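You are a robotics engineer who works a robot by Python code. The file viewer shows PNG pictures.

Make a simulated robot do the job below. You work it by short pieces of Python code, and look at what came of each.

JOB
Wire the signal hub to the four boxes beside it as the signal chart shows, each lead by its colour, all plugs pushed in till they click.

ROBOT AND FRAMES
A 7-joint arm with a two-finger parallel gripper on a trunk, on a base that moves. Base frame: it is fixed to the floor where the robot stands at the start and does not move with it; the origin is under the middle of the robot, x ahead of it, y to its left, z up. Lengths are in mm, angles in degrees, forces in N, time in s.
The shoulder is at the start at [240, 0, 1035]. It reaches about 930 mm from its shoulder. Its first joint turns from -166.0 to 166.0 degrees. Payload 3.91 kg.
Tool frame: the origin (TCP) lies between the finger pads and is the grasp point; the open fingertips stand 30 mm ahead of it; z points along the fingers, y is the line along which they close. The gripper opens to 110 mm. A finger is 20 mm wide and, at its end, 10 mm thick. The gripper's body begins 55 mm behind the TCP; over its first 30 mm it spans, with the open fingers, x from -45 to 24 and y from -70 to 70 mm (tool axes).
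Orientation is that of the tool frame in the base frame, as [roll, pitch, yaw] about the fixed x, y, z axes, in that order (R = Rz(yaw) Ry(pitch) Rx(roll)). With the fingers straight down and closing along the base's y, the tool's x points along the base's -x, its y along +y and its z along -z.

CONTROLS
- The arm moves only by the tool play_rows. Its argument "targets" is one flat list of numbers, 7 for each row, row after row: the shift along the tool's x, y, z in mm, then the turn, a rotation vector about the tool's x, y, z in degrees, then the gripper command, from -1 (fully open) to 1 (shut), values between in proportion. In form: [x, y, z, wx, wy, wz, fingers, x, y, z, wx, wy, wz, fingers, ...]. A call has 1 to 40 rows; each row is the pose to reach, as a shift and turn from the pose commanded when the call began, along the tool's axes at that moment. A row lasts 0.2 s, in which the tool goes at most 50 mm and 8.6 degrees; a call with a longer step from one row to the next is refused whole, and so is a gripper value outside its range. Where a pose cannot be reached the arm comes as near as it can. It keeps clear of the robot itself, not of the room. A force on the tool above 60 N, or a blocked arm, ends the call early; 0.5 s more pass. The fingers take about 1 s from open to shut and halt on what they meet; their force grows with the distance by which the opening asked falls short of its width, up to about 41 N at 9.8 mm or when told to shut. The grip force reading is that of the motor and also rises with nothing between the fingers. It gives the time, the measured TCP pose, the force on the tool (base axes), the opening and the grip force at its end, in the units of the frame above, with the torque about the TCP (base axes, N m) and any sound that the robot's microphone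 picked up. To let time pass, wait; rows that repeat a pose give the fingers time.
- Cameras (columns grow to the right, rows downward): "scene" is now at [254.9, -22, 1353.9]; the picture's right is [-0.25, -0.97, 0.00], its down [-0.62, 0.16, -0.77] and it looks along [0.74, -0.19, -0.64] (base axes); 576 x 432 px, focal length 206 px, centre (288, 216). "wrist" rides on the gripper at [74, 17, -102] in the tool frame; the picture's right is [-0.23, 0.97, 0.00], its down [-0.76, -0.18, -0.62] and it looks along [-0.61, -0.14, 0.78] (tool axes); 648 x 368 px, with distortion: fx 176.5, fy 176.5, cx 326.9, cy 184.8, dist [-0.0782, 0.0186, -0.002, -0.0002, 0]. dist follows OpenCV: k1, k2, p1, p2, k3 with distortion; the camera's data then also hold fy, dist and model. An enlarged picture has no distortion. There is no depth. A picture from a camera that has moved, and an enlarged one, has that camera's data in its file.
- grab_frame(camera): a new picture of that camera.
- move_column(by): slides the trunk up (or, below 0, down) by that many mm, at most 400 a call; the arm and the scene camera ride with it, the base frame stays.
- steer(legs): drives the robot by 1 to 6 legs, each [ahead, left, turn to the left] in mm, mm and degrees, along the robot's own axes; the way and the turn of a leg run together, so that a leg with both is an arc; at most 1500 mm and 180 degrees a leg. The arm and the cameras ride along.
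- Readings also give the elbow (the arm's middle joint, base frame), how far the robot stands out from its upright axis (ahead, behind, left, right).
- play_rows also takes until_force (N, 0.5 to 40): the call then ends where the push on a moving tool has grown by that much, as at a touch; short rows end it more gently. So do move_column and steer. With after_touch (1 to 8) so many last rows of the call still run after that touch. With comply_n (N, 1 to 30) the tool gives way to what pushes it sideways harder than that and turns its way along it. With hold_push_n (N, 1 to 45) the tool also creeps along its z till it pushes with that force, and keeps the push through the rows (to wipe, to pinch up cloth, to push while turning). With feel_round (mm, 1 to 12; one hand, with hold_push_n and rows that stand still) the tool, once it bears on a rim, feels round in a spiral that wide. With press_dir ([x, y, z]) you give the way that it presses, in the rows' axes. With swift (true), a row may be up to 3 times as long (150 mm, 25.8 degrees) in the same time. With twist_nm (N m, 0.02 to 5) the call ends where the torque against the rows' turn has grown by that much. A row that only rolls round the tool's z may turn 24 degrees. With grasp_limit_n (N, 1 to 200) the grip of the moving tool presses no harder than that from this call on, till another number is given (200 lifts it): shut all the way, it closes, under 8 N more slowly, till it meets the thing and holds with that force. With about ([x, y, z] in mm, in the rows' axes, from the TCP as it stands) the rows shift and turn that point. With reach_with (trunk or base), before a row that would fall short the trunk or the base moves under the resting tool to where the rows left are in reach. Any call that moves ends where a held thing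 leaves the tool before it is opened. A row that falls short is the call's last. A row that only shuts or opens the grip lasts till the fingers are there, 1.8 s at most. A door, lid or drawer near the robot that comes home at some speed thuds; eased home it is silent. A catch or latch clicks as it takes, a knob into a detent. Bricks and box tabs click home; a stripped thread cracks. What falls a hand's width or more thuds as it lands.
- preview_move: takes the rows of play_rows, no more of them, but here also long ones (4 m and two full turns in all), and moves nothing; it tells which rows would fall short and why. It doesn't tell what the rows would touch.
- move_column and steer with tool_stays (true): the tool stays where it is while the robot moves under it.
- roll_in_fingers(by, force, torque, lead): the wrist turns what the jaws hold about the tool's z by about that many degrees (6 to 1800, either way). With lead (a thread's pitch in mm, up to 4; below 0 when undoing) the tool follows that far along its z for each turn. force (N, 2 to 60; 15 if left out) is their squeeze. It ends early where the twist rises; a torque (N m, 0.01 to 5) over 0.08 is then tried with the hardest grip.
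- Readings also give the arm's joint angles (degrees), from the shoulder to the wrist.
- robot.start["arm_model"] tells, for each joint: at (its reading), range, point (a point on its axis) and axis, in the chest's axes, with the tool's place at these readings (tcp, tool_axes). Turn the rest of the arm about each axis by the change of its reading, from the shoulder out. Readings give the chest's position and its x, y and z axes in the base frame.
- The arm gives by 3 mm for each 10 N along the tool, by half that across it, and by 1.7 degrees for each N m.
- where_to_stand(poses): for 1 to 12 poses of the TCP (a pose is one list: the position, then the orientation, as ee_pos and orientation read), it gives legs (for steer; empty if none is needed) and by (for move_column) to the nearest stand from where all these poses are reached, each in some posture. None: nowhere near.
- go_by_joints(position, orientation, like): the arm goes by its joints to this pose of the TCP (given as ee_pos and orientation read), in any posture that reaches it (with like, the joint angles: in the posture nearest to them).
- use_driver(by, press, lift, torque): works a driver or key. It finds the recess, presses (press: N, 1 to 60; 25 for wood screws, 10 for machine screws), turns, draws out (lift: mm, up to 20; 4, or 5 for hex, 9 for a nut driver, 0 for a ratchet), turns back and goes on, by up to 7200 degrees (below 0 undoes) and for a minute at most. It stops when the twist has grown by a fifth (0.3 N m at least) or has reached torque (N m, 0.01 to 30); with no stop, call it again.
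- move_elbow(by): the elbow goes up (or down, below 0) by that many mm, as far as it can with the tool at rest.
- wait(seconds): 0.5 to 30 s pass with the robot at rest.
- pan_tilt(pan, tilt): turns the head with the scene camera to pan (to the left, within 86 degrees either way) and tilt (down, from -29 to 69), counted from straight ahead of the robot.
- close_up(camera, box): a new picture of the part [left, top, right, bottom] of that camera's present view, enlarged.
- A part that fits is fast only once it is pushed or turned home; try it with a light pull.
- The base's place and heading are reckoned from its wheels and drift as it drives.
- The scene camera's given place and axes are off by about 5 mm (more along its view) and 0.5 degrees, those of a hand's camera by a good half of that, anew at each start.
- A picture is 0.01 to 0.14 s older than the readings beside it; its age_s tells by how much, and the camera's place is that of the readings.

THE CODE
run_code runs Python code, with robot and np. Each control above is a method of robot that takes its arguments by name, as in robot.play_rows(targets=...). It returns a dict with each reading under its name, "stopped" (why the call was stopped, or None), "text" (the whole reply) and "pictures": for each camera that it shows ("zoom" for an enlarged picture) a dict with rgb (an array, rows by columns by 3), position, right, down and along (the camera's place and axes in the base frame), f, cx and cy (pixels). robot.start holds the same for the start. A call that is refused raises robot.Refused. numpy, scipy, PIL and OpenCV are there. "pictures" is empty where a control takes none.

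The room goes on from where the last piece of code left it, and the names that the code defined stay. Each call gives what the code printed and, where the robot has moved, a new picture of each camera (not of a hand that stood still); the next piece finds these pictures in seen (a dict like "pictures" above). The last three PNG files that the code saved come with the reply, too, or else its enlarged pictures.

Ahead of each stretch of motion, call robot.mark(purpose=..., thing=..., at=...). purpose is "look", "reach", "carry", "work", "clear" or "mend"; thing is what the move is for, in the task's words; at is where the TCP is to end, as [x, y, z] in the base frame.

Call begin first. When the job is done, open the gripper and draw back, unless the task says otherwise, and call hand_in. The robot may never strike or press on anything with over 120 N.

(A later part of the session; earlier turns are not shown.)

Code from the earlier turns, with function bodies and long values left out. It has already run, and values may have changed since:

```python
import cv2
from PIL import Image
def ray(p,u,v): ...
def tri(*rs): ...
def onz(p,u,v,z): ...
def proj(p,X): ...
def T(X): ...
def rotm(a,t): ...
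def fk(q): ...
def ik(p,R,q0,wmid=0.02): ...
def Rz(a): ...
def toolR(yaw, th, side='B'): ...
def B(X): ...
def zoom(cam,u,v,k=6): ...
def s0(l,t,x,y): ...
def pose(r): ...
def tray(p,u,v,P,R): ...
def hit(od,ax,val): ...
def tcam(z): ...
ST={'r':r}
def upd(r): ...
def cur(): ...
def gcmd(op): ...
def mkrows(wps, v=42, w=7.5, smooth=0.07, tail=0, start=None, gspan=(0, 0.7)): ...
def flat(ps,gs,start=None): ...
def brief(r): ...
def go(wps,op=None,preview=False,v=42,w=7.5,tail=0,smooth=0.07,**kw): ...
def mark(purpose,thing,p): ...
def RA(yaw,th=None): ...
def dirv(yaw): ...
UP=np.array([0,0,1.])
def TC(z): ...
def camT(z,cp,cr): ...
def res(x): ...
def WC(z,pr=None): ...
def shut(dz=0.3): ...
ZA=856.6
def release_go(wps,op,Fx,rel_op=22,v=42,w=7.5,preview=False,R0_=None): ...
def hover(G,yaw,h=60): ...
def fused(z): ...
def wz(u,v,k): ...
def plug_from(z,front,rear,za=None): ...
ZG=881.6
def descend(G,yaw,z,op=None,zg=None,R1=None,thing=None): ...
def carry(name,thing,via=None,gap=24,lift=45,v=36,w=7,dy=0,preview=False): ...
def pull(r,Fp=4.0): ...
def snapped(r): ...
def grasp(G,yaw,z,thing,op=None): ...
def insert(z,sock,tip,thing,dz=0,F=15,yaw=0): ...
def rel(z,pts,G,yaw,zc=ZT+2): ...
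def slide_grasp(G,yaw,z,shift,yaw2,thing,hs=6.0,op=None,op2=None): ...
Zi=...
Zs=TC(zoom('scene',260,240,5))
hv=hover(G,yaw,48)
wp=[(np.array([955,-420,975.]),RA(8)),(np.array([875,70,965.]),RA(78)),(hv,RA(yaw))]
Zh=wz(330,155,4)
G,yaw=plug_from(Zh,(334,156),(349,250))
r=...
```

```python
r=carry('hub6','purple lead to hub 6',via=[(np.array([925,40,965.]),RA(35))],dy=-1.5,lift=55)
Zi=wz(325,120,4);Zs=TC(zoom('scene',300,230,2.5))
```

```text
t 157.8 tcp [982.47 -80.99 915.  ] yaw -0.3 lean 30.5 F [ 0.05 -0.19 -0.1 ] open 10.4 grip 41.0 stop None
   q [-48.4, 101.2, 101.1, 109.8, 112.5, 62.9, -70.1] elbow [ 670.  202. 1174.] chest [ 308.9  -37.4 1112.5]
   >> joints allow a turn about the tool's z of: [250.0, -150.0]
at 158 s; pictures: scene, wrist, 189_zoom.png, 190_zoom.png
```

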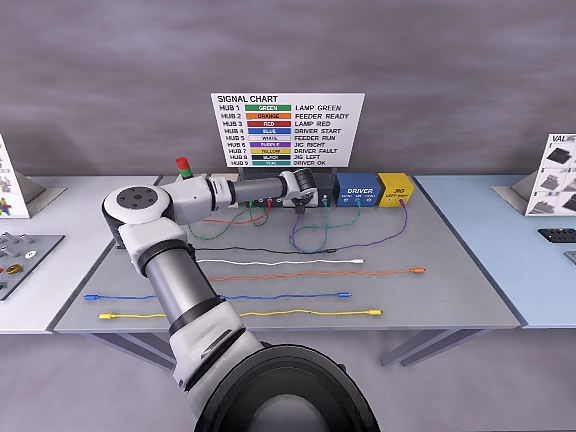

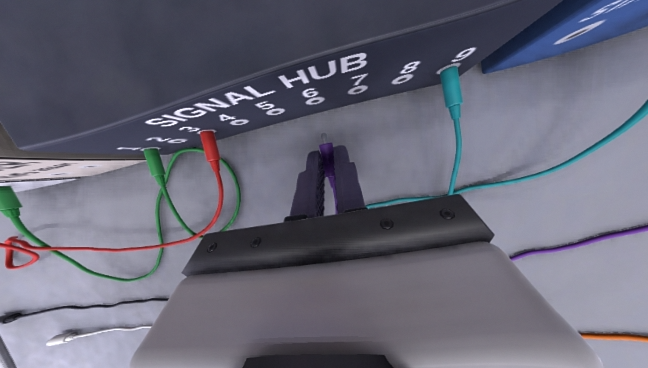

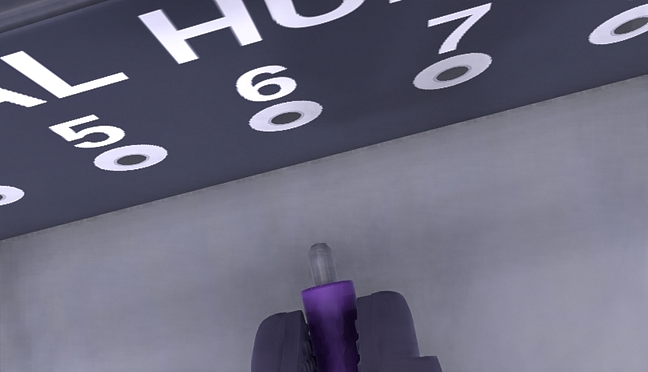

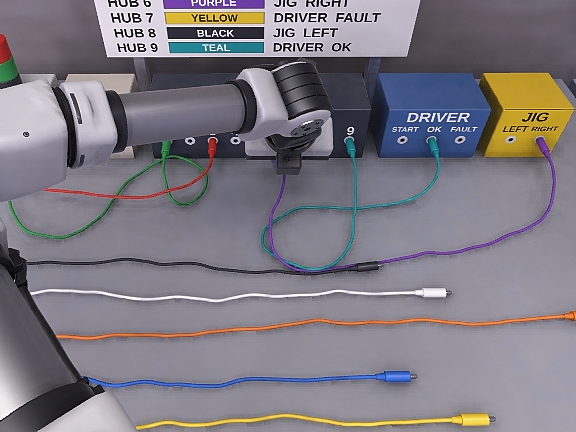

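```python
r=insert(Zi,(286.5,117.5),(319,242),'purple plug into hub 6',dz=-0.3)
if snapped(r): r=pull(r,6)
Zc=wz(325,140,6);Zs=TC(zoom('scene',320,240,6))
```

```text
socket [1046.43  -79.06  890.6 ] tip [1019.69  -80.78  890.44] tip-tcp [ 37.4   -0.02 -25.  ] gap 27.0 dy 1.7 dz -0.4
t 161.4 tcp [1019.13  -79.77  915.5 ] yaw 0.1 lean 29.1 F [-14.08   2.14   0.7 ] open 10.4 grip 41.0 stop None
   q [-44.8, 99.7, 101.0, 100.7, 108.6, 62.2, -63.7] elbow [ 687.  189. 1168.] chest [ 308.6  -38.2 1112.6]
   >> joints allow a turn about the tool's z of: [240.0, -150.0]
   >> heard: snap
travel beyond gap 9.7
t 162.3 tcp [1018.79  -79.65  915.  ] yaw 0.1 lean 29.9 F [ 4.63  0.06 -0.2 ] open 10.4 grip 40.9 stop None
   q [-45.3, 99.8, 101.0, 101.6, 109.9, 61.7, -64.6] elbow [ 686.  188. 1168.] chest [ 309.6  -38.1 1112.4]
   >> mean force: [4.53, -1.73, -1.25]
   >> joints allow a turn about the tool's z of: [240.0, -150.0]
moved in pull [-0.34  0.12 -0.5 ]
pull 4.818866217927012
at 162 s; pictures: scene, wrist, 194_zoom.png, 195_zoom.png
```

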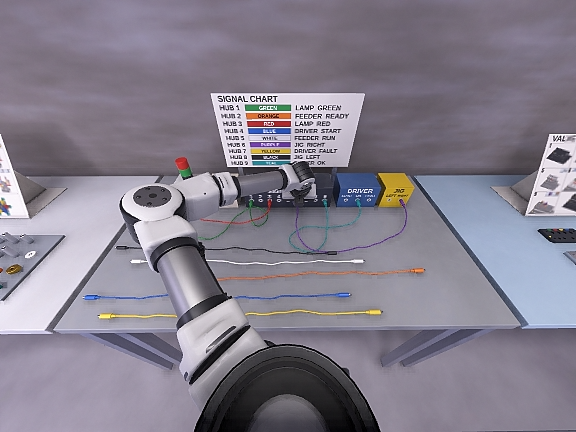

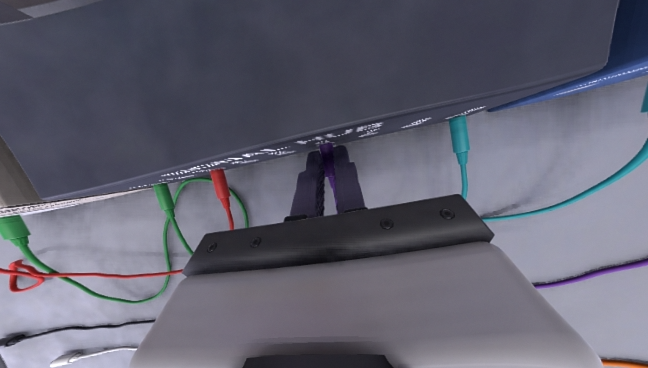

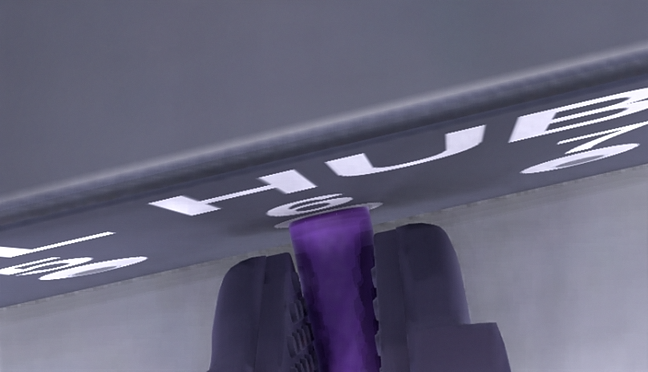

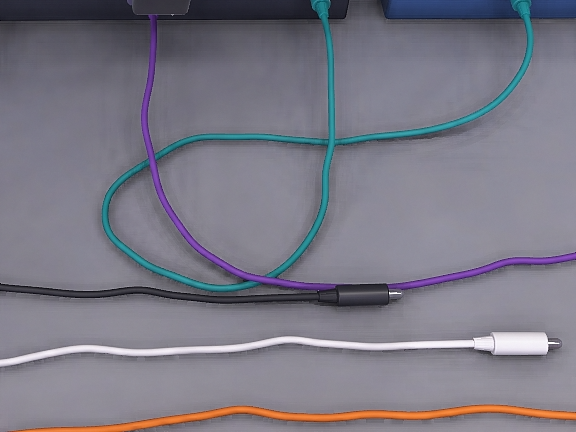

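```python
G,yaw=plug_from(Zs,(389,295),(338,296))
G=G+[0,-1,0]
hv=hover(G,yaw,45)
mark('reach','black lead, right plug',hv)
wp=[(np.array([930,-115,968.]),RA(-30)),(hv+[12,6,16],RA(yaw+14)),(hv,RA(yaw))]
r=release_go(wp,22,ST['Fx'])
Zh=wz(330,135,3)
```

```text
front [ 818.93 -201.36  856.6 ] rear [ 818.38 -173.18  856.6 ] len 28.2 yaw -88.9 G [ 818.55 -181.77  856.6 ]
t 166.6 tcp [ 819.53 -173.43  927.9 ] yaw -88.9 lean 30.1 F [-0.65 -0.68 -0.1 ] open 21.5 grip 0.0 stop None
   q [-56.6, 91.4, 92.1, 121.9, 76.4, 60.3, 27.3] elbow [ 636.  242. 1118.] chest [ 309.4  -38.2 1113. ]
   >> joints allow a turn about the tool's z of: [140.0, -220.0]
at 167 s; pictures: scene, wrist, 198_zoom.png
```

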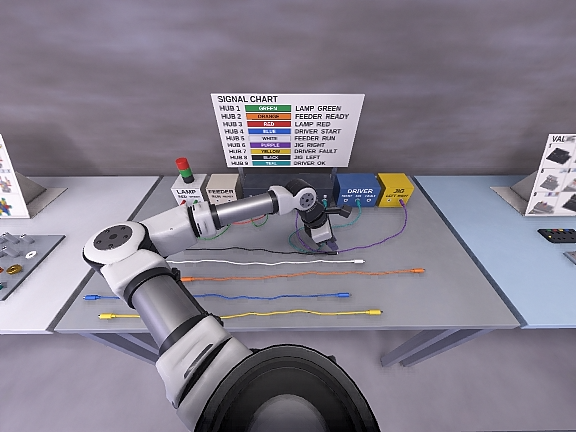

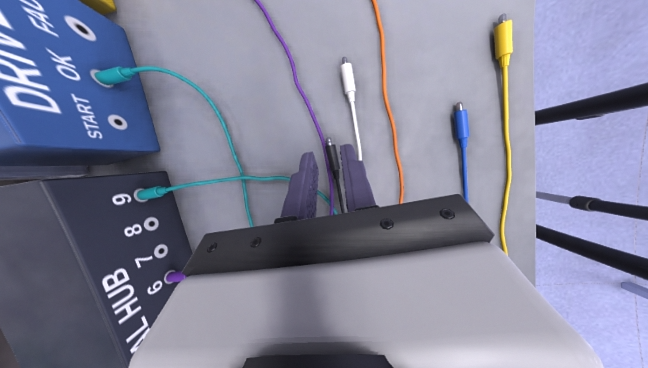

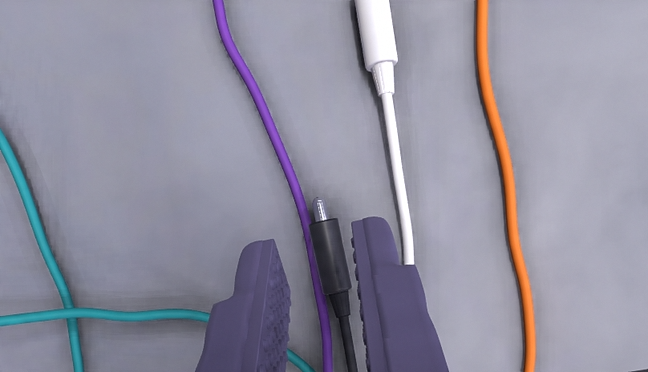

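```python
G,yaw=plug_from(Zh,(324,222),(338,290))
print('purple',rel(Zh,[(326,330),(316,275),(304,215),(290,170),(270,125),(250,82),(226,40),(218,5)],G,yaw))
print('white',rel(Zh,[(408,260),(402,200),(393,140),(387,95)],G,yaw),rel(Zh,[(381,65),(372,5)],G,yaw,ZA))
```

```text
front [ 819.8  -202.09  856.6 ] rear [ 818.92 -175.23  856.6 ] len 26.9 yaw -88.1 G [ 819.18 -183.16  856.6 ]
purple [(-23.2, 8.4), (-0.5, 7.8), (23.6, 7.5), (41.6, 9.3), (59.8, 13.3), (77.0, 17.3), (93.9, 23.0), (106.6, 23.1)]
white [(-2.2, -29.0), (20.8, -30.9), (43.4, -31.7), (59.8, -32.5)] [(69.3, -32.0), (89.9, -32.7)]
at 167 s; pictures: none, as the robot has not moved
```

```python
p,R=Zh['pose'];t=hover(G,yaw,0);G2=G+dirv(yaw)*98+dirv(yaw+90)*-3;t2=hover(G2,yaw,0)
mark('reach','black lead, right plug',t+UP*5)
r=go([(t+UP*22,RA(yaw)),(t+UP*4.8,RA(yaw))],v=14,smooth=0.1)
Zg=wz(330,150,6);print(Zg['pose'][0]-t)
```

```text
t 168.1 tcp [ 817.75 -172.55  887.5 ] yaw -87.9 lean 30.2 F [ 0.41  0.   -0.5 ] open 21.5 grip 0.1 stop None
   q [-56.6, 88.8, 97.4, 121.9, 81.5, 57.0, 26.7] elbow [ 639.  241. 1100.] chest [ 309.4  -38.2 1113. ]
   >> joints allow a turn about the tool's z of: [140.0, -220.0]
[-1.12  1.22  5.48]
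at 168 s; pictures: scene, wrist, 201_zoom.png
```

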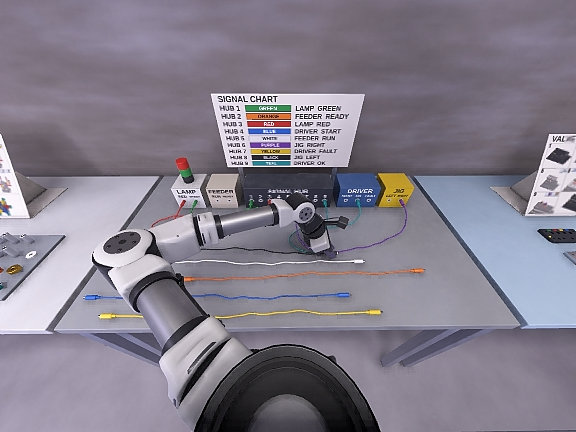

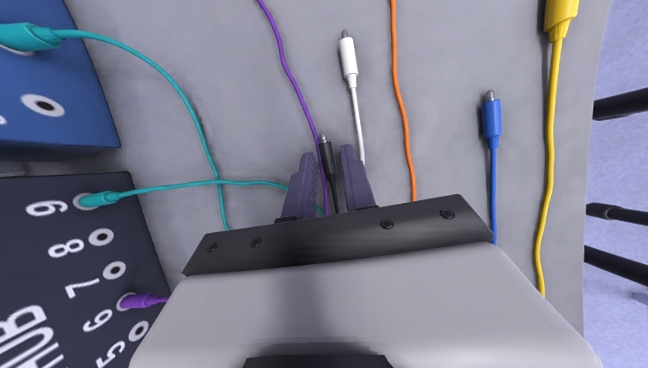

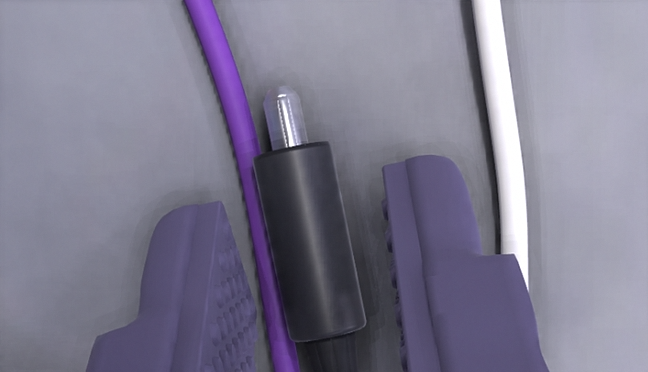

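```python
p,R=Zg['pose'];p1=p+[0.8,-0.8,-1.1]
mark('carry','black lead, right plug, to where it can be gripped fully',t2+UP*5)
gl=gcmd(9.0)
ps=[(p1,R),(p1,R),(p1,R)];gs=[ST['g'],gl,gl]
path=mkrows([(np.r_[t2[:2],p1[2]+0.7],R)],v=22,start=(p1,R))
ps+=path;gs+=[gl]*len(path)
r=upd(robot.play_rows(targets=flat(ps,gs,start=(p,R))));ST['g']=gl;brief(r)
Zg=wz(330,150,5)
```

```text
t 170.7 tcp [ 819.38 -272.32  885.5 ] yaw -87.9 lean 29.9 F [-0.34  0.12 -0.4 ] open 11.1 grip 8.3 stop None
   q [-41.1, 89.5, 97.6, 117.9, 86.9, 54.2, 13.4] elbow [ 706.  169. 1105.] chest [ 309.5  -38.2 1113. ]
   >> joints allow a turn about the tool's z of: [150.0, -210.0]
at 171 s; pictures: scene, wrist, 204_zoom.png
```

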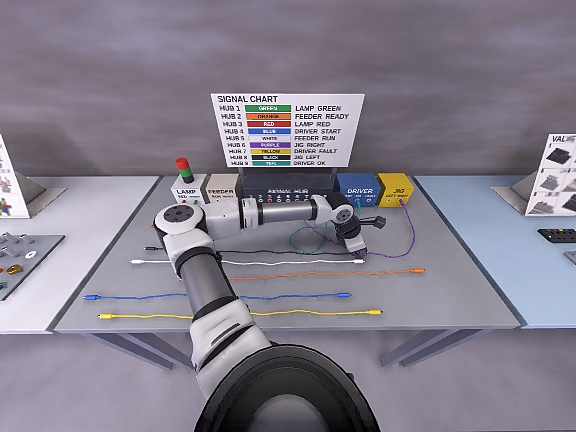

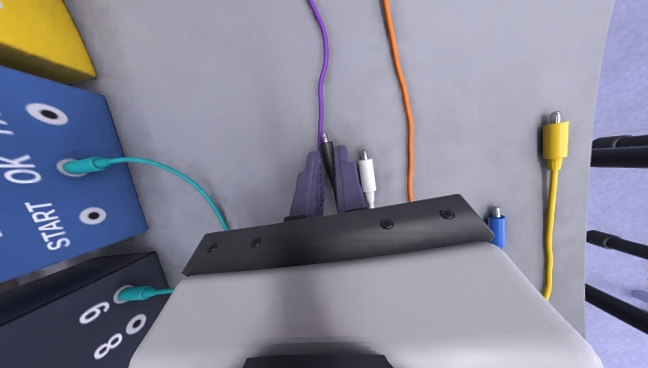

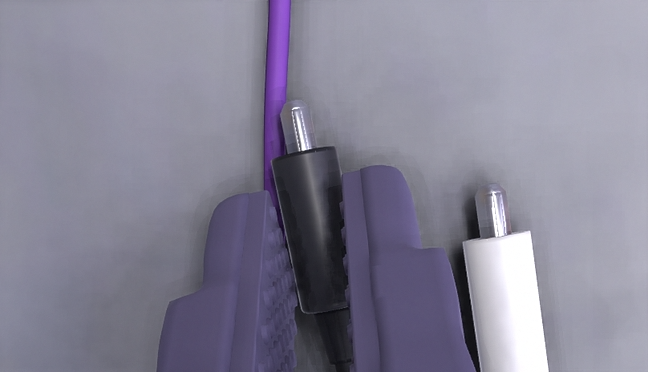

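```python
Zs=TC(zoom('scene',360,240,4));Zs2=TC(zoom('scene',360,252,6));Zw=wz(330,110,2)
```

```text
at 171 s; pictures: 206_zoom.png, 207_zoom.png, 208_zoom.png
```

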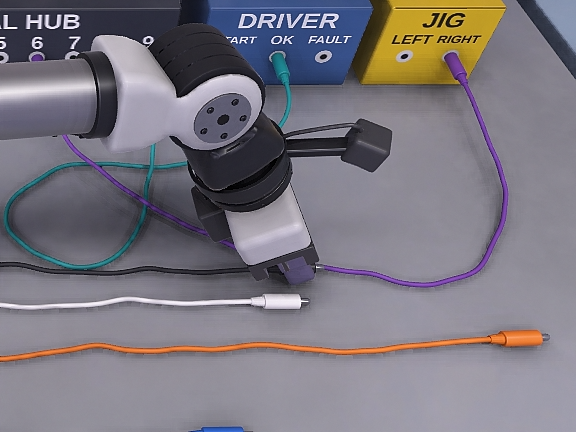

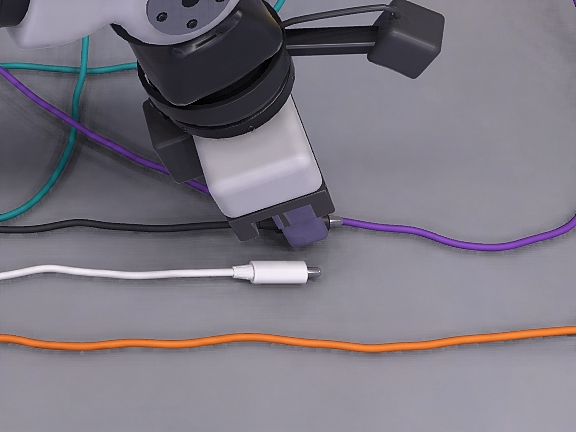

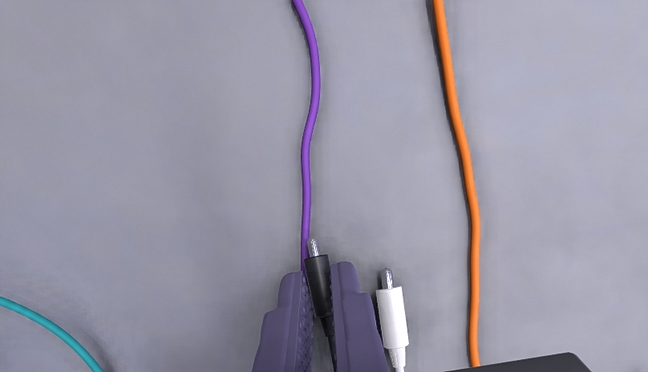

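```python
p,R=Zg['pose']
t3=hover([905,-385],-62,0)
mark('mend','black plug over the purple cable, for a full grip',t3)
r=go([(p+[2,-2,20],R),(t3+[-6,10,24],RA(-64)),(t3+UP*4.6,RA(-62))],v=20,w=6,smooth=0.1)
Zg=wz(330,150,5);Zs=TC(zoom('scene',350,230,3))
```

```text
t 173.2 tcp [ 901.17 -377.28  884.7 ] yaw -62.0 lean 30.1 F [-0.46  0.19  0.  ] open 11.1 grip 8.3 stop None
   q [-21.2, 92.0, 99.0, 101.5, 101.3, 52.6, -23.1] elbow [ 758.   57. 1121.] chest [ 309.4  -38.2 1113. ]
   >> joints allow a turn about the tool's z of: [190.0, -190.0]
at 173 s; pictures: scene, wrist, 210_zoom.png, 211_zoom.png
```

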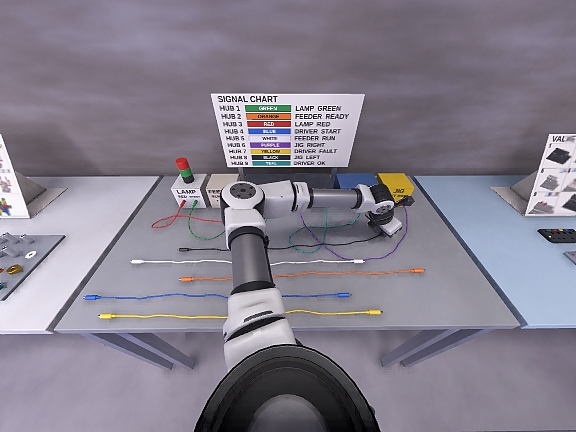

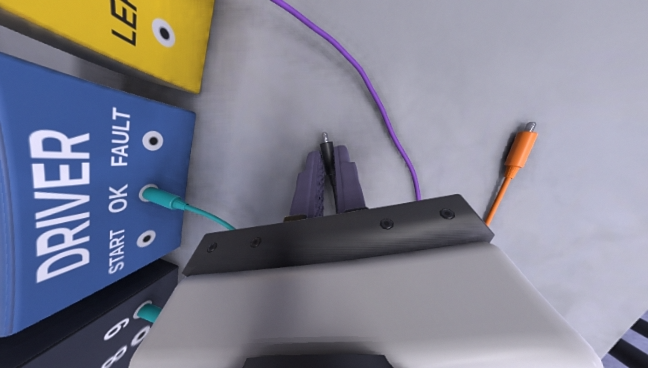

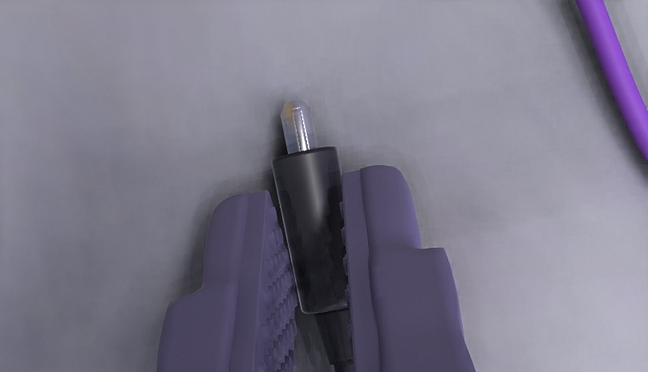

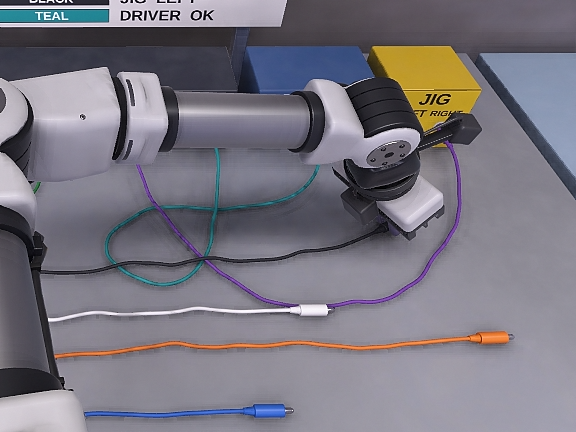

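```python
p,R=Zg['pose']
g=gcmd(16)
ps=[(p,R)]+[(p-UP*d,R) for d in np.arange(1,9,1.1)]
r=upd(robot.play_rows(targets=flat(ps,[g]*len(ps),start=(p,R)),until_force=2.5));ST['g']=g;brief(r)
if r['stopped'] and abs(cur()[0][2]-ZG)<2.2: r=shut()
Zg=wz(330,150,6)
```

```text
t 175.8 tcp [ 900.94 -376.41  880.7 ] yaw -62.0 lean 30.1 F [-0.27  0.24  0.9 ] open 16.2 grip 0.1 stop stopped in row 9: the force on the tool changed by as much as was asked; the commanded pose now lies on the row's line, as far along as the tool got
   q [-21.1, 91.7, 99.4, 101.3, 101.8, 52.3, -23.1] elbow [ 759.   59. 1116.] chest [ 309.4  -38.2 1113. ]
   >> joints allow a turn about the tool's z of: [190.0, -190.0]
   >> stopped in row 9: the force on the tool changed by as much as was asked; the commanded pose now lies on the row's line, as far along as the tool got
t 176.8 tcp [ 901.04 -376.39  880.7 ] yaw -62.0 lean 30.1 F [-0.04 -0.63  0.6 ] open 10.5 grip 40.7 stop None
   q [-21.1, 91.7, 99.4, 101.3, 101.8, 52.3, -23.1] elbow [ 759.   59. 1116.] chest [ 309.4  -38.2 1113. ]
   >> joints allow a turn about the tool's z of: [190.0, -190.0]
at 177 s; pictures: scene, wrist, 215_zoom.png
```

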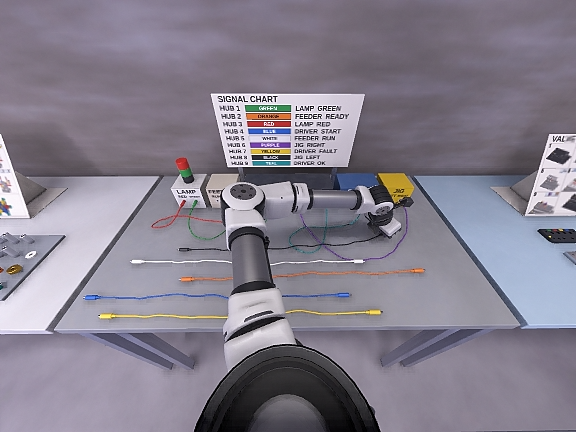

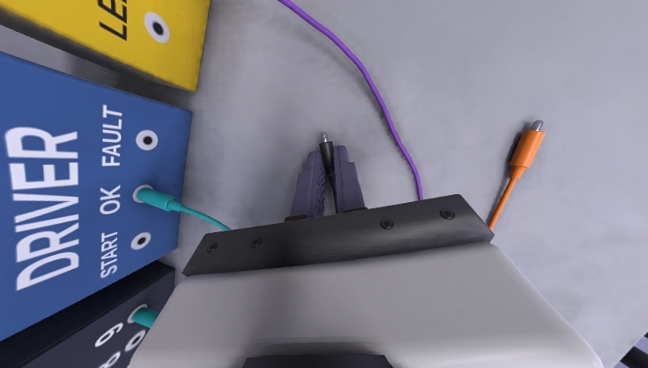

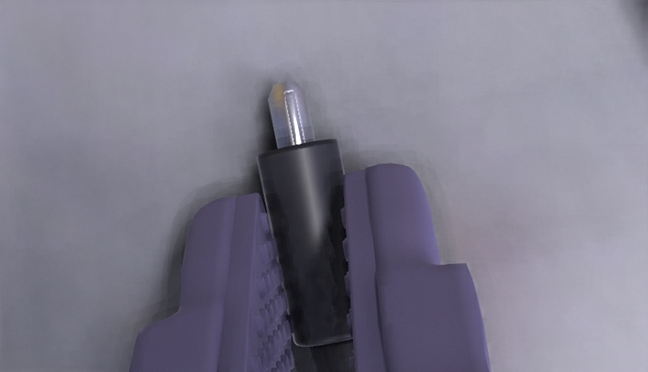

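```python
r=carry('jigL','black lead to JIG LEFT',via=[(np.array([930,-430,932.]),RA(-25))],lift=40,dy=-1)
Zi=wz(325,120,4);Zs=TC(zoom('scene',260,235,2.5))
```

```text
t 179.8 tcp [ 984.54 -444.86  916.9 ] yaw -0.0 lean 30.3 F [ 0.15 -0.17 -0.5 ] open 10.5 grip 41.5 stop None
   q [5.1, 95.5, 100.9, 72.3, 111.8, 75.6, -82.6] elbow [ 765. -108. 1141.] chest [ 309.5  -38.2 1113. ]
   >> joints allow a turn about the tool's z of: [250.0, -110.0]
at 180 s; pictures: scene, wrist, 218_zoom.png, 219_zoom.png
```

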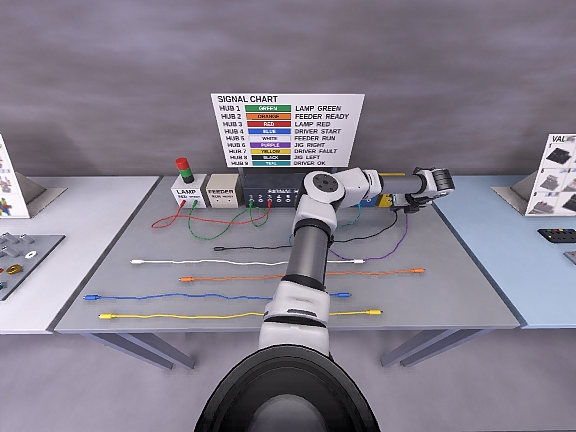

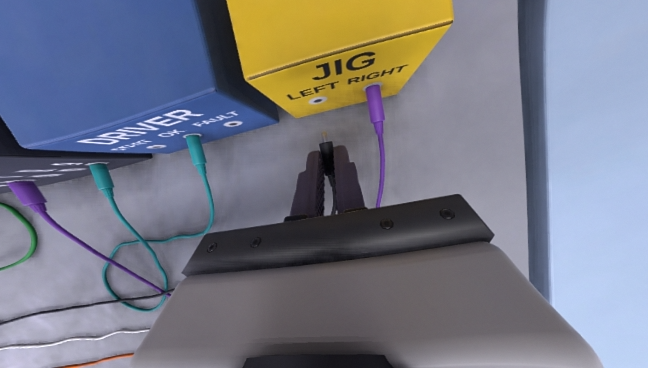

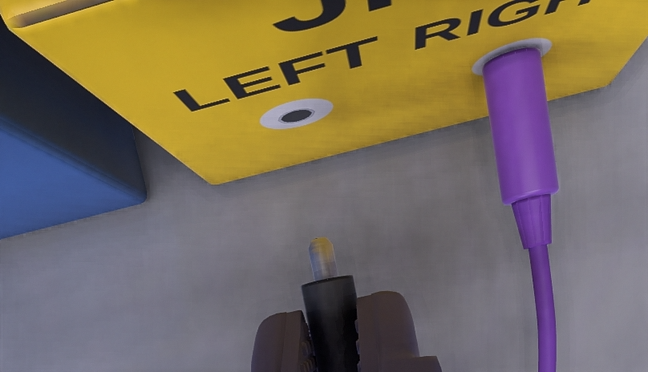

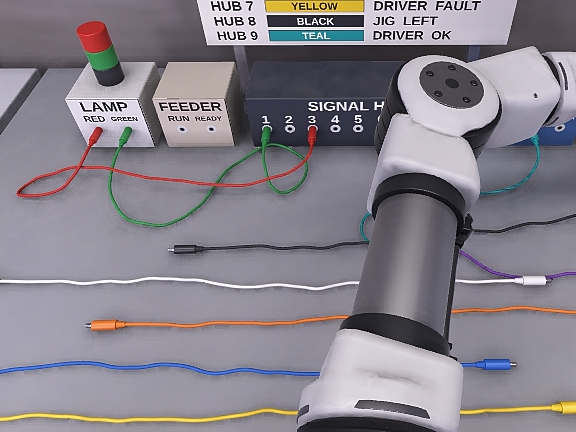

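```python
r=insert(Zi,(296.5,115.5),(319,236),'black plug into JIG LEFT',dz=-0.5)
if snapped(r): r=pull(r,6)
Zc=wz(325,140,6);Zs=TC(zoom('scene',235,245,6));Zw=wz(70,180,3)
```

```text
socket [1048.94 -444.9   890.6 ] tip [1023.09 -444.87  891.96] tip-tcp [ 38.53  -0.37 -25.  ] gap 26.0 dy -0.1 dz -2.2
t 183.4 tcp [1021.16 -446.65  915.4 ] yaw -0.0 lean 29.5 F [-8.66  3.54  0.6 ] open 10.5 grip 41.0 stop None
   q [8.0, 94.1, 100.4, 61.8, 110.0, 73.7, -75.1] elbow [ 760. -125. 1132.] chest [ 309.   -38.1 1113.1]
   >> joints allow a turn about the tool's z of: [250.0, -100.0]
   >> heard: snap
travel beyond gap 10.6
t 184.2 tcp [1020.91 -446.51  914.9 ] yaw 0.1 lean 30.2 F [ 2.62 -0.15  1.4 ] open 10.5 grip 40.7 stop None
   q [7.6, 94.2, 100.6, 62.9, 110.8, 73.3, -76.1] elbow [ 761. -123. 1133.] chest [ 309.5  -38.2 1113. ]
   >> mean force: [2.14, -0.79, 1.4]
   >> joints allow a turn about the tool's z of: [250.0, -100.0]
moved in pull [-0.24  0.14 -0.5 ]
pull 2.269636153612159
at 184 s; pictures: scene, wrist, 223_zoom.png, 224_zoom.png, 225_zoom.png
```

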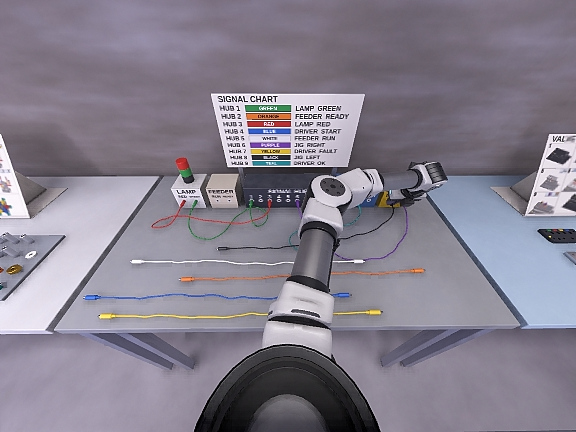

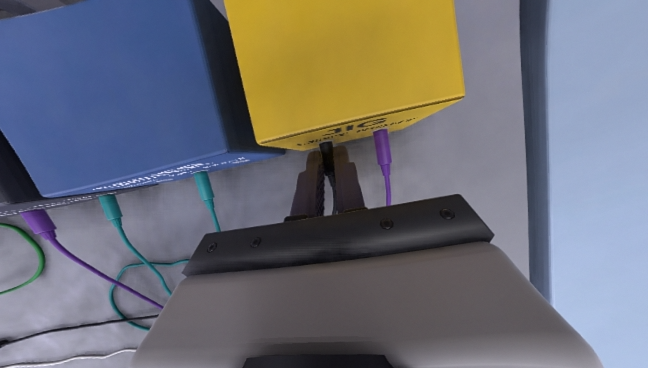

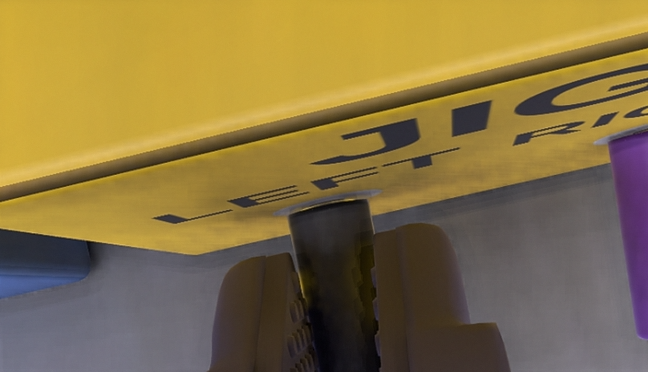

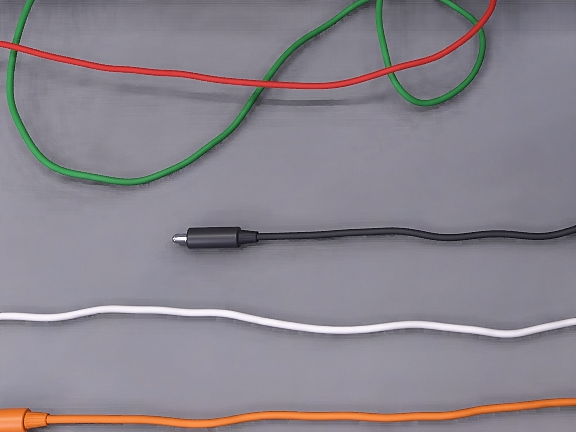

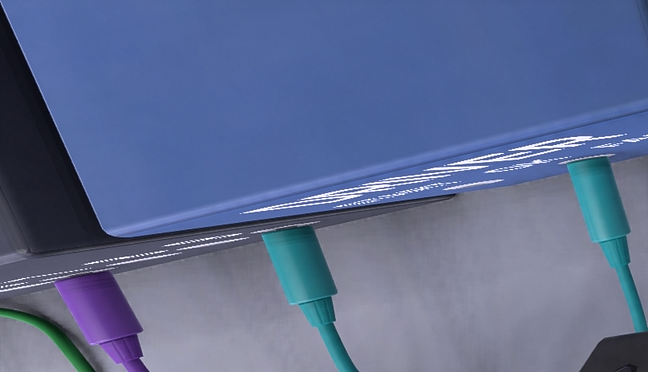

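```python
G=np.array([787,-260,ZA]);yaw=-90
hv=hover(G,yaw,45)
mark('reach','white lead, right plug',hv)
wp=[(np.array([925,-385,972.]),RA(-25)),(hv+[18,-14,18],RA(yaw+14)),(hv,RA(yaw))]
r=release_go(wp,20,ST['Fx'])
Zh=wz(330,140,3);Zs=TC(zoom('scene',300,235,2.5))
```

```text
t 188.5 tcp [ 787.47 -249.17  926.1 ] yaw -90.0 lean 29.8 F [0.67 0.59 0.9 ] open 20.5 grip 0.0 stop None
   q [-46.6, 91.0, 92.0, 125.1, 83.3, 58.7, 13.5] elbow [ 684.  198. 1119.] chest [ 309.6  -38.3 1113. ]
   >> joints allow a turn about the tool's z of: [160.0, -200.0]
at 188 s; pictures: scene, wrist, 228_zoom.png, 229_zoom.png
```

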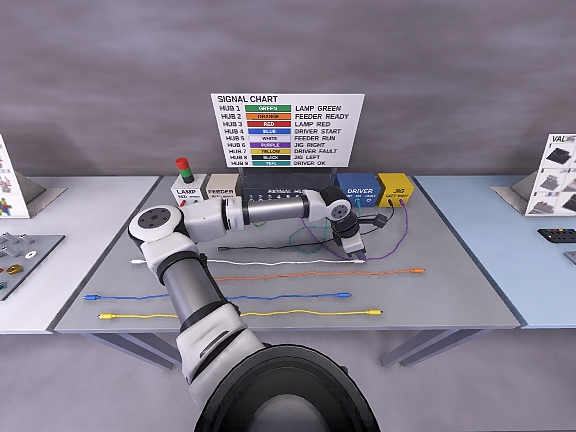

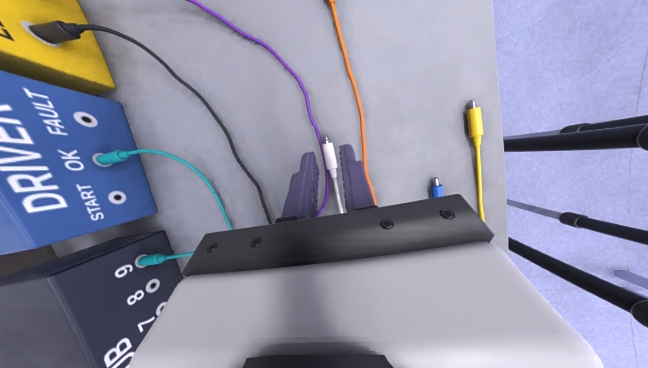

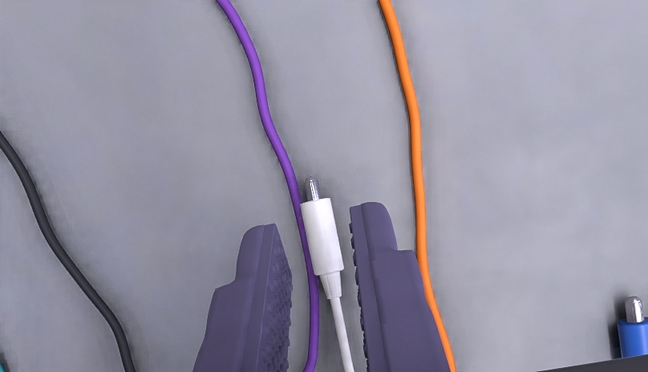

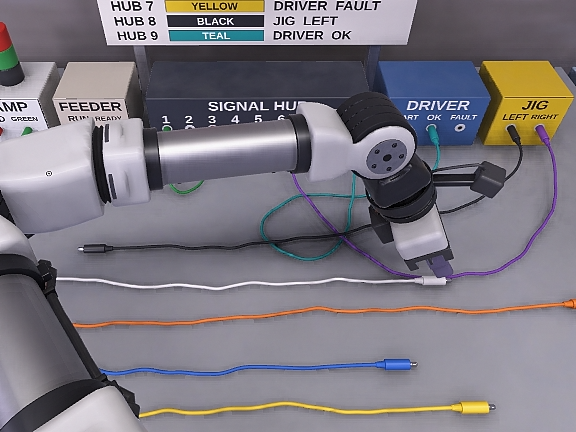

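```python
G,yaw=plug_from(Zh,(316,202),(328,271))
print('purple',rel(Zh,[(310,370),(315,320),(313,285),(303,230),(293,185),(280,150),(265,115),(255,65)],G,yaw))
print('orange',rel(Zh,[(450,360),(432,300),(422,260),(419,200),(415,140),(408,85)],G,yaw))
```

```text
front [ 788.79 -280.24  856.6 ] rear [ 789.39 -253.46  856.6 ] len 26.8 yaw -91.3 G [ 789.21 -261.35  856.6 ]
purple [(-47.1, 14.7), (-26.8, 9.0), (-12.6, 7.3), (9.5, 7.3), (27.3, 8.1), (41.2, 10.7), (55.0, 14.0), (73.5, 14.3)]
orange [(-51.4, -41.7), (-26.3, -38.2), (-10.1, -36.6), (12.7, -38.7), (34.8, -40.5), (54.6, -40.8)]
at 188 s; pictures: none, as the robot has not moved
```

```python
def pinch_move(G,yaw,z,G2,yaw2,thing,h=4.8,lift=16):
    p,R=z['pose'];t=hover(G,yaw,h);t2=hover(G2,yaw2,h-0.3)
    mark('reach',thing,t)
    a=mkrows([(t+UP*17,RA(yaw)),(t,RA(yaw))],v=14,start=(p,R),smooth=0.1)
    gl=gcmd(9.0)
    b=mkrows([(t+UP*lift,RA(yaw)),(t2+UP*lift,RA(yaw2)),(t2,RA(yaw2))],v=15,w=6,start=(t,RA(yaw)),smooth=0.1)
    ps=a+[(t,RA(yaw))]*3;gs=[ST['g']]*(len(a)+1)+[gl]*2
    r=upd(robot.play_rows(targets=flat(ps,gs,start=(p,R))));ST['g']=gl;brief(r)
    if r['opening']<10.2 or r['opening']>12.5: print('pinch off');return r
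    mark('carry',thing+', to where it can be gripped fully',t2)
    r=upd(robot.play_rows(targets=flat(b,[gl]*len(b),start=(t,RA(yaw)))));brief(r);return r
def regrip(z):
    p,R=z['pose'];g=gcmd(16)
    ps=[(p,R)]+[(p-UP*d,R) for d in np.arange(1,10,1.1)]
    r=upd(robot.play_rows(targets=flat(ps,[g]*len(ps),start=(p,R)),until_force=2.5));ST['g']=g;brief(r)
    if r['stopped'] and abs(cur()[0][2]-ZG)<2.2: r=shut()
    return r
r=pinch_move(G,yaw,Zh,np.array([830,-262,ZA]),-82,'white lead, right plug')
Zg=wz(330,150,4)
```

```text
t 190.5 tcp [ 790.68 -253.61  885.8 ] yaw -91.1 lean 29.9 F [ 0.66 -0.14  0.3 ] open 10.7 grip 7.5 stop None
   q [-45.7, 88.2, 97.2, 123.8, 88.2, 55.9, 15.0] elbow [ 686.  194. 1095.] chest [ 309.4  -38.2 1113. ]
   >> mean force: [0.04, -0.15, -0.1]
   >> joints allow a turn about the tool's z of: [150.0, -210.0]
t 192.2 tcp [ 828.23 -253.4   886.5 ] yaw -82.0 lean 29.9 F [0.29 0.49 0.1 ] open 10.7 grip 7.7 stop None
   q [-44.2, 88.9, 97.2, 119.7, 91.2, 54.5, 7.1] elbow [ 694.  187. 1107.] chest [ 309.5  -38.2 1113. ]
   >> joints allow a turn about the tool's z of: [160.0, -180.0]
at 192 s; pictures: scene, wrist, 233_zoom.png
```

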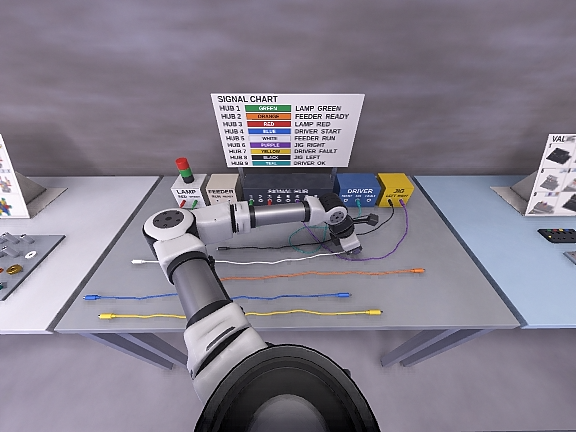

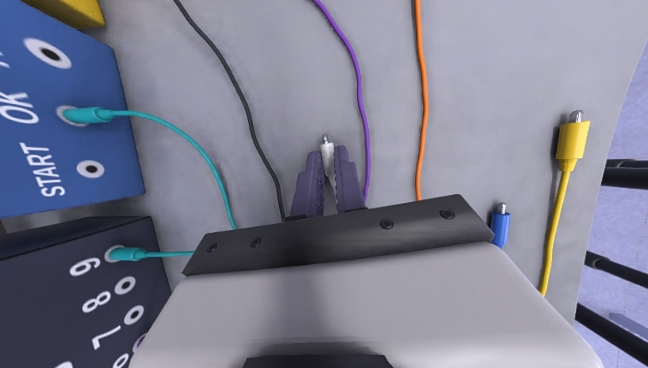

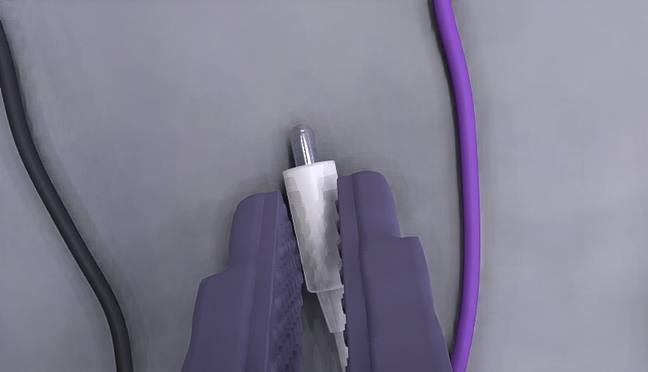

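```python
def regrip(z,back=0):
    p,R=z['pose'];g=gcmd(16);d_=R[:,0].copy();d_[2]=0;d_/=np.linalg.norm(d_)
    ps=[(p,R)]+[(p-UP*d-d_*back*min(1,d/2.5),R) for d in np.arange(1,10,1.1)]
    r=upd(robot.play_rows(targets=flat(ps,[g]*len(ps),start=(p,R)),until_force=2.5));ST['g']=g;brief(r)
    if r['stopped'] and abs(cur()[0][2]-ZG)<2.2: r=shut()
    return r
r=regrip(Zg,1.8)
Zg=wz(330,150,6)
```

```text
t 194.7 tcp [ 828.01 -250.98  880.5 ] yaw -82.0 lean 29.9 F [ 0.15 -0.17 -0.3 ] open 16.1 grip 0.1 stop stopped in row 9: the force on the tool changed by as much as was asked; the commanded pose now lies on the row's line, as far along as the tool got
   q [-44.5, 88.6, 97.8, 119.7, 91.7, 54.2, 7.4] elbow [ 689.  187. 1101.] chest [ 309.4  -38.2 1113. ]
   >> joints allow a turn about the tool's z of: [160.0, -180.0]
   >> stopped in row 9: the force on the tool changed by as much as was asked; the commanded pose now lies on the row's line, as far along as the tool got
t 195.5 tcp [ 826.89 -253.02  879.7 ] yaw -82.1 lean 29.9 F [-0.18  0.68  0.3 ] open 10.3 grip 40.5 stop None
   q [-44.4, 88.6, 97.8, 119.8, 91.8, 54.1, 7.3] elbow [ 691.  188. 1100.] chest [ 309.4  -38.2 1113. ]
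   >> joints allow a turn about the tool's z of: [160.0, -180.0]
at 196 s; pictures: scene, wrist, 237_zoom.png
```

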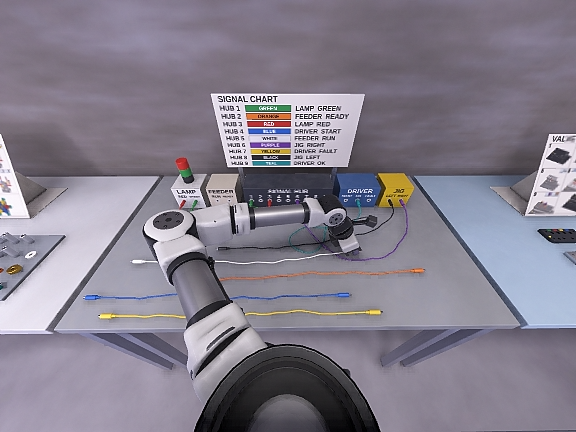

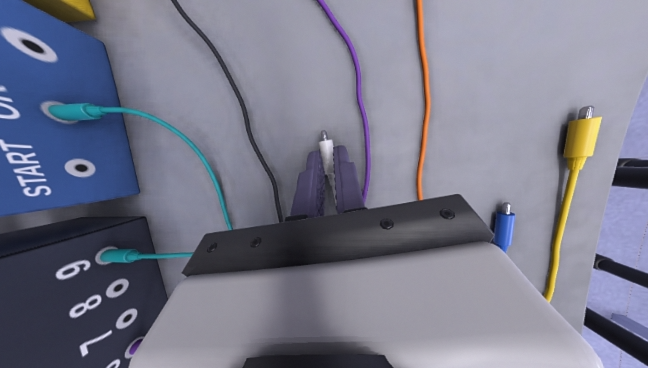

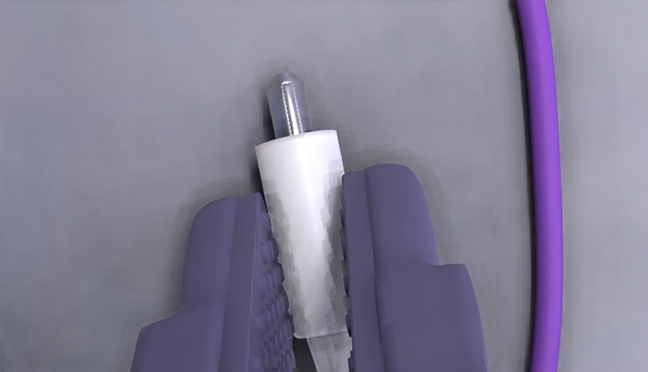

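```python
r=carry('hub5','white lead to hub 5',via=[(np.array([880,-120,965.]),RA(-35))],lift=60,dy=-1.5,gap=26)
Zi=wz(325,120,4);Zs=TC(zoom('scene',290,235,2.5))
```

```text
t 199.2 tcp [982.1  -41.21 916.7 ] yaw 0.3 lean 29.9 F [ 0.66 -0.96  0.1 ] open 10.3 grip 41.3 stop None
   q [-54.2, 96.8, 97.7, 109.9, 113.0, 64.7, -63.5] elbow [ 645.  231. 1152.] chest [ 309.4  -38.2 1113. ]
   >> joints allow a turn about the tool's z of: [240.0, -150.0]
at 199 s; pictures: scene, wrist, 240_zoom.png, 241_zoom.png
```

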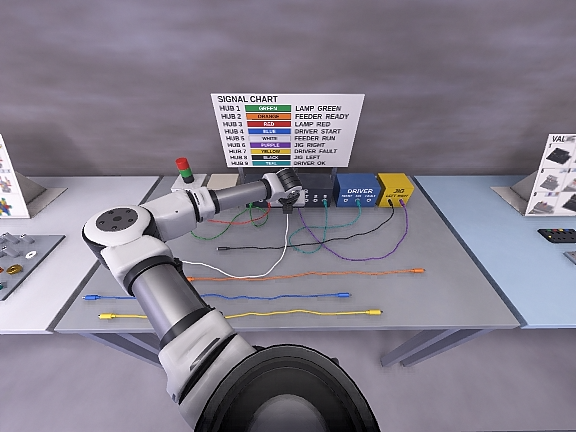

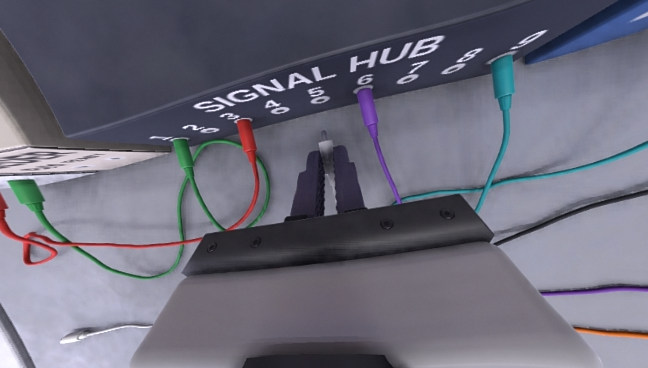

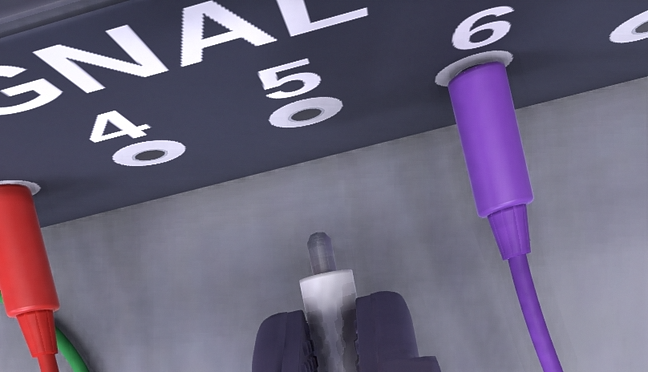

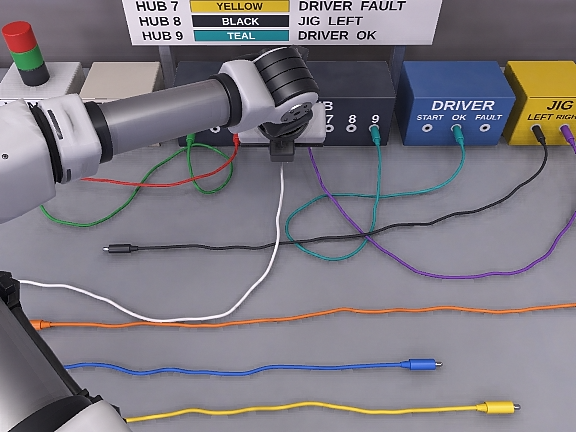

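```python
r=insert(Zi,(306,113),(318,231),'white plug into hub 5',dz=-0.3)
if snapped(r): r=pull(r,5.5)
Zc=wz(325,140,6);Zs=TC(zoom('scene',245,250,5))
```

```text
socket [1045.93  -42.77  890.6 ] tip [1021.26  -40.71  891.89] tip-tcp [ 39.39  -0.26 -25.  ] gap 24.6 dy -2.0 dz -1.9
t 202.6 tcp [1017.58  -43.4   915.7 ] yaw 0.1 lean 29.0 F [-12.96   0.99   0.2 ] open 10.2 grip 40.8 stop None
   q [-50.0, 95.8, 97.8, 101.6, 110.5, 64.0, -58.7] elbow [ 666.  212. 1146.] chest [ 308.7  -38.2 1113.8]
   >> joints allow a turn about the tool's z of: [240.0, -150.0]
   >> heard: snap
travel beyond gap 10.8
t 203.4 tcp [1017.17  -43.4   915.2 ] yaw 0.1 lean 30.2 F [ 3.79 -1.09 -1.  ] open 10.2 grip 40.5 stop None
   q [-50.5, 95.7, 97.9, 102.7, 112.0, 63.6, -60.0] elbow [ 668.  216. 1143.] chest [ 309.4  -38.8 1115.4]
   >> mean force: [4.43, -1.41, -0.77]
   >> joints allow a turn about the tool's z of: [240.0, -150.0]
moved in pull [-0.41 -0.   -0.5 ]
pull 4.641929852591779
at 203 s; pictures: scene, wrist, 245_zoom.png, 246_zoom.png
```

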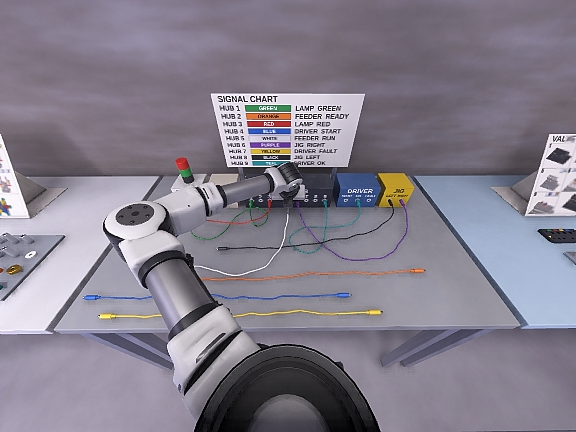

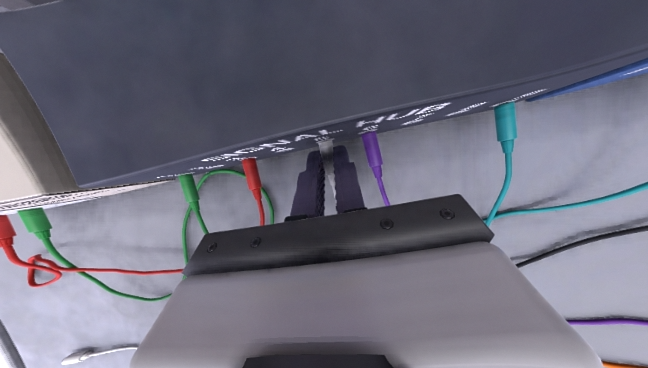

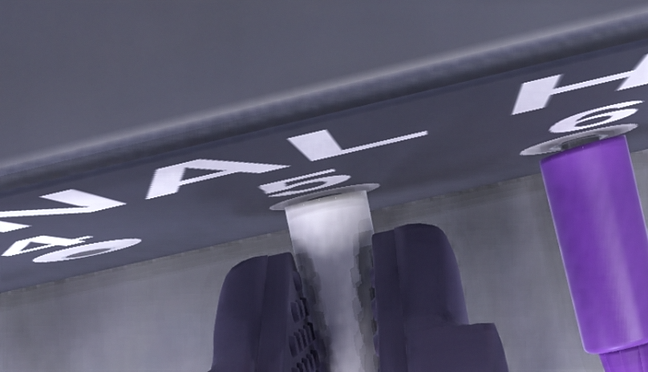

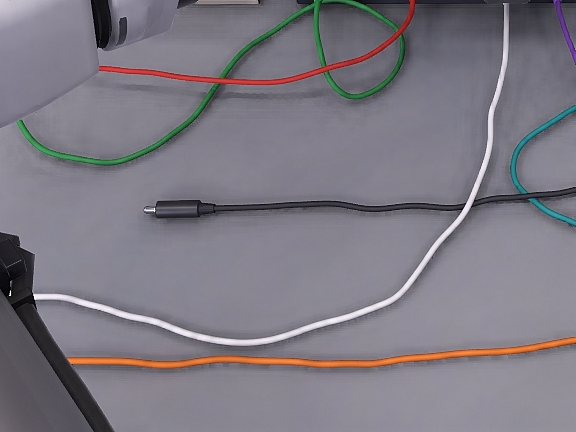

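```python
def crop_big(z,u,v,w=110,h=80,k=3):
    im=z['rgb'][max(0,v-h//2):v+h//2,max(0,u-w//2):u+w//2];return cv2.resize(im,None,fx=k,fy=k,interpolation=cv2.INTER_CUBIC)
za=wz(372,140,6);zb=wz(505,112,6);zc=wz(252,165,6);zd=wz(188,180,6)
ims=[cv2.resize(z['rgb'][60:260,200:450],None,fx=2,fy=2,interpolation=cv2.INTER_CUBIC) for z in (za,zb,zc,zd)]
Image.fromarray(np.vstack([np.hstack(ims[:2]),np.hstack(ims[2:])])).save('cmp.png')
```

```text
at 203 s; pictures: cmp.png
```

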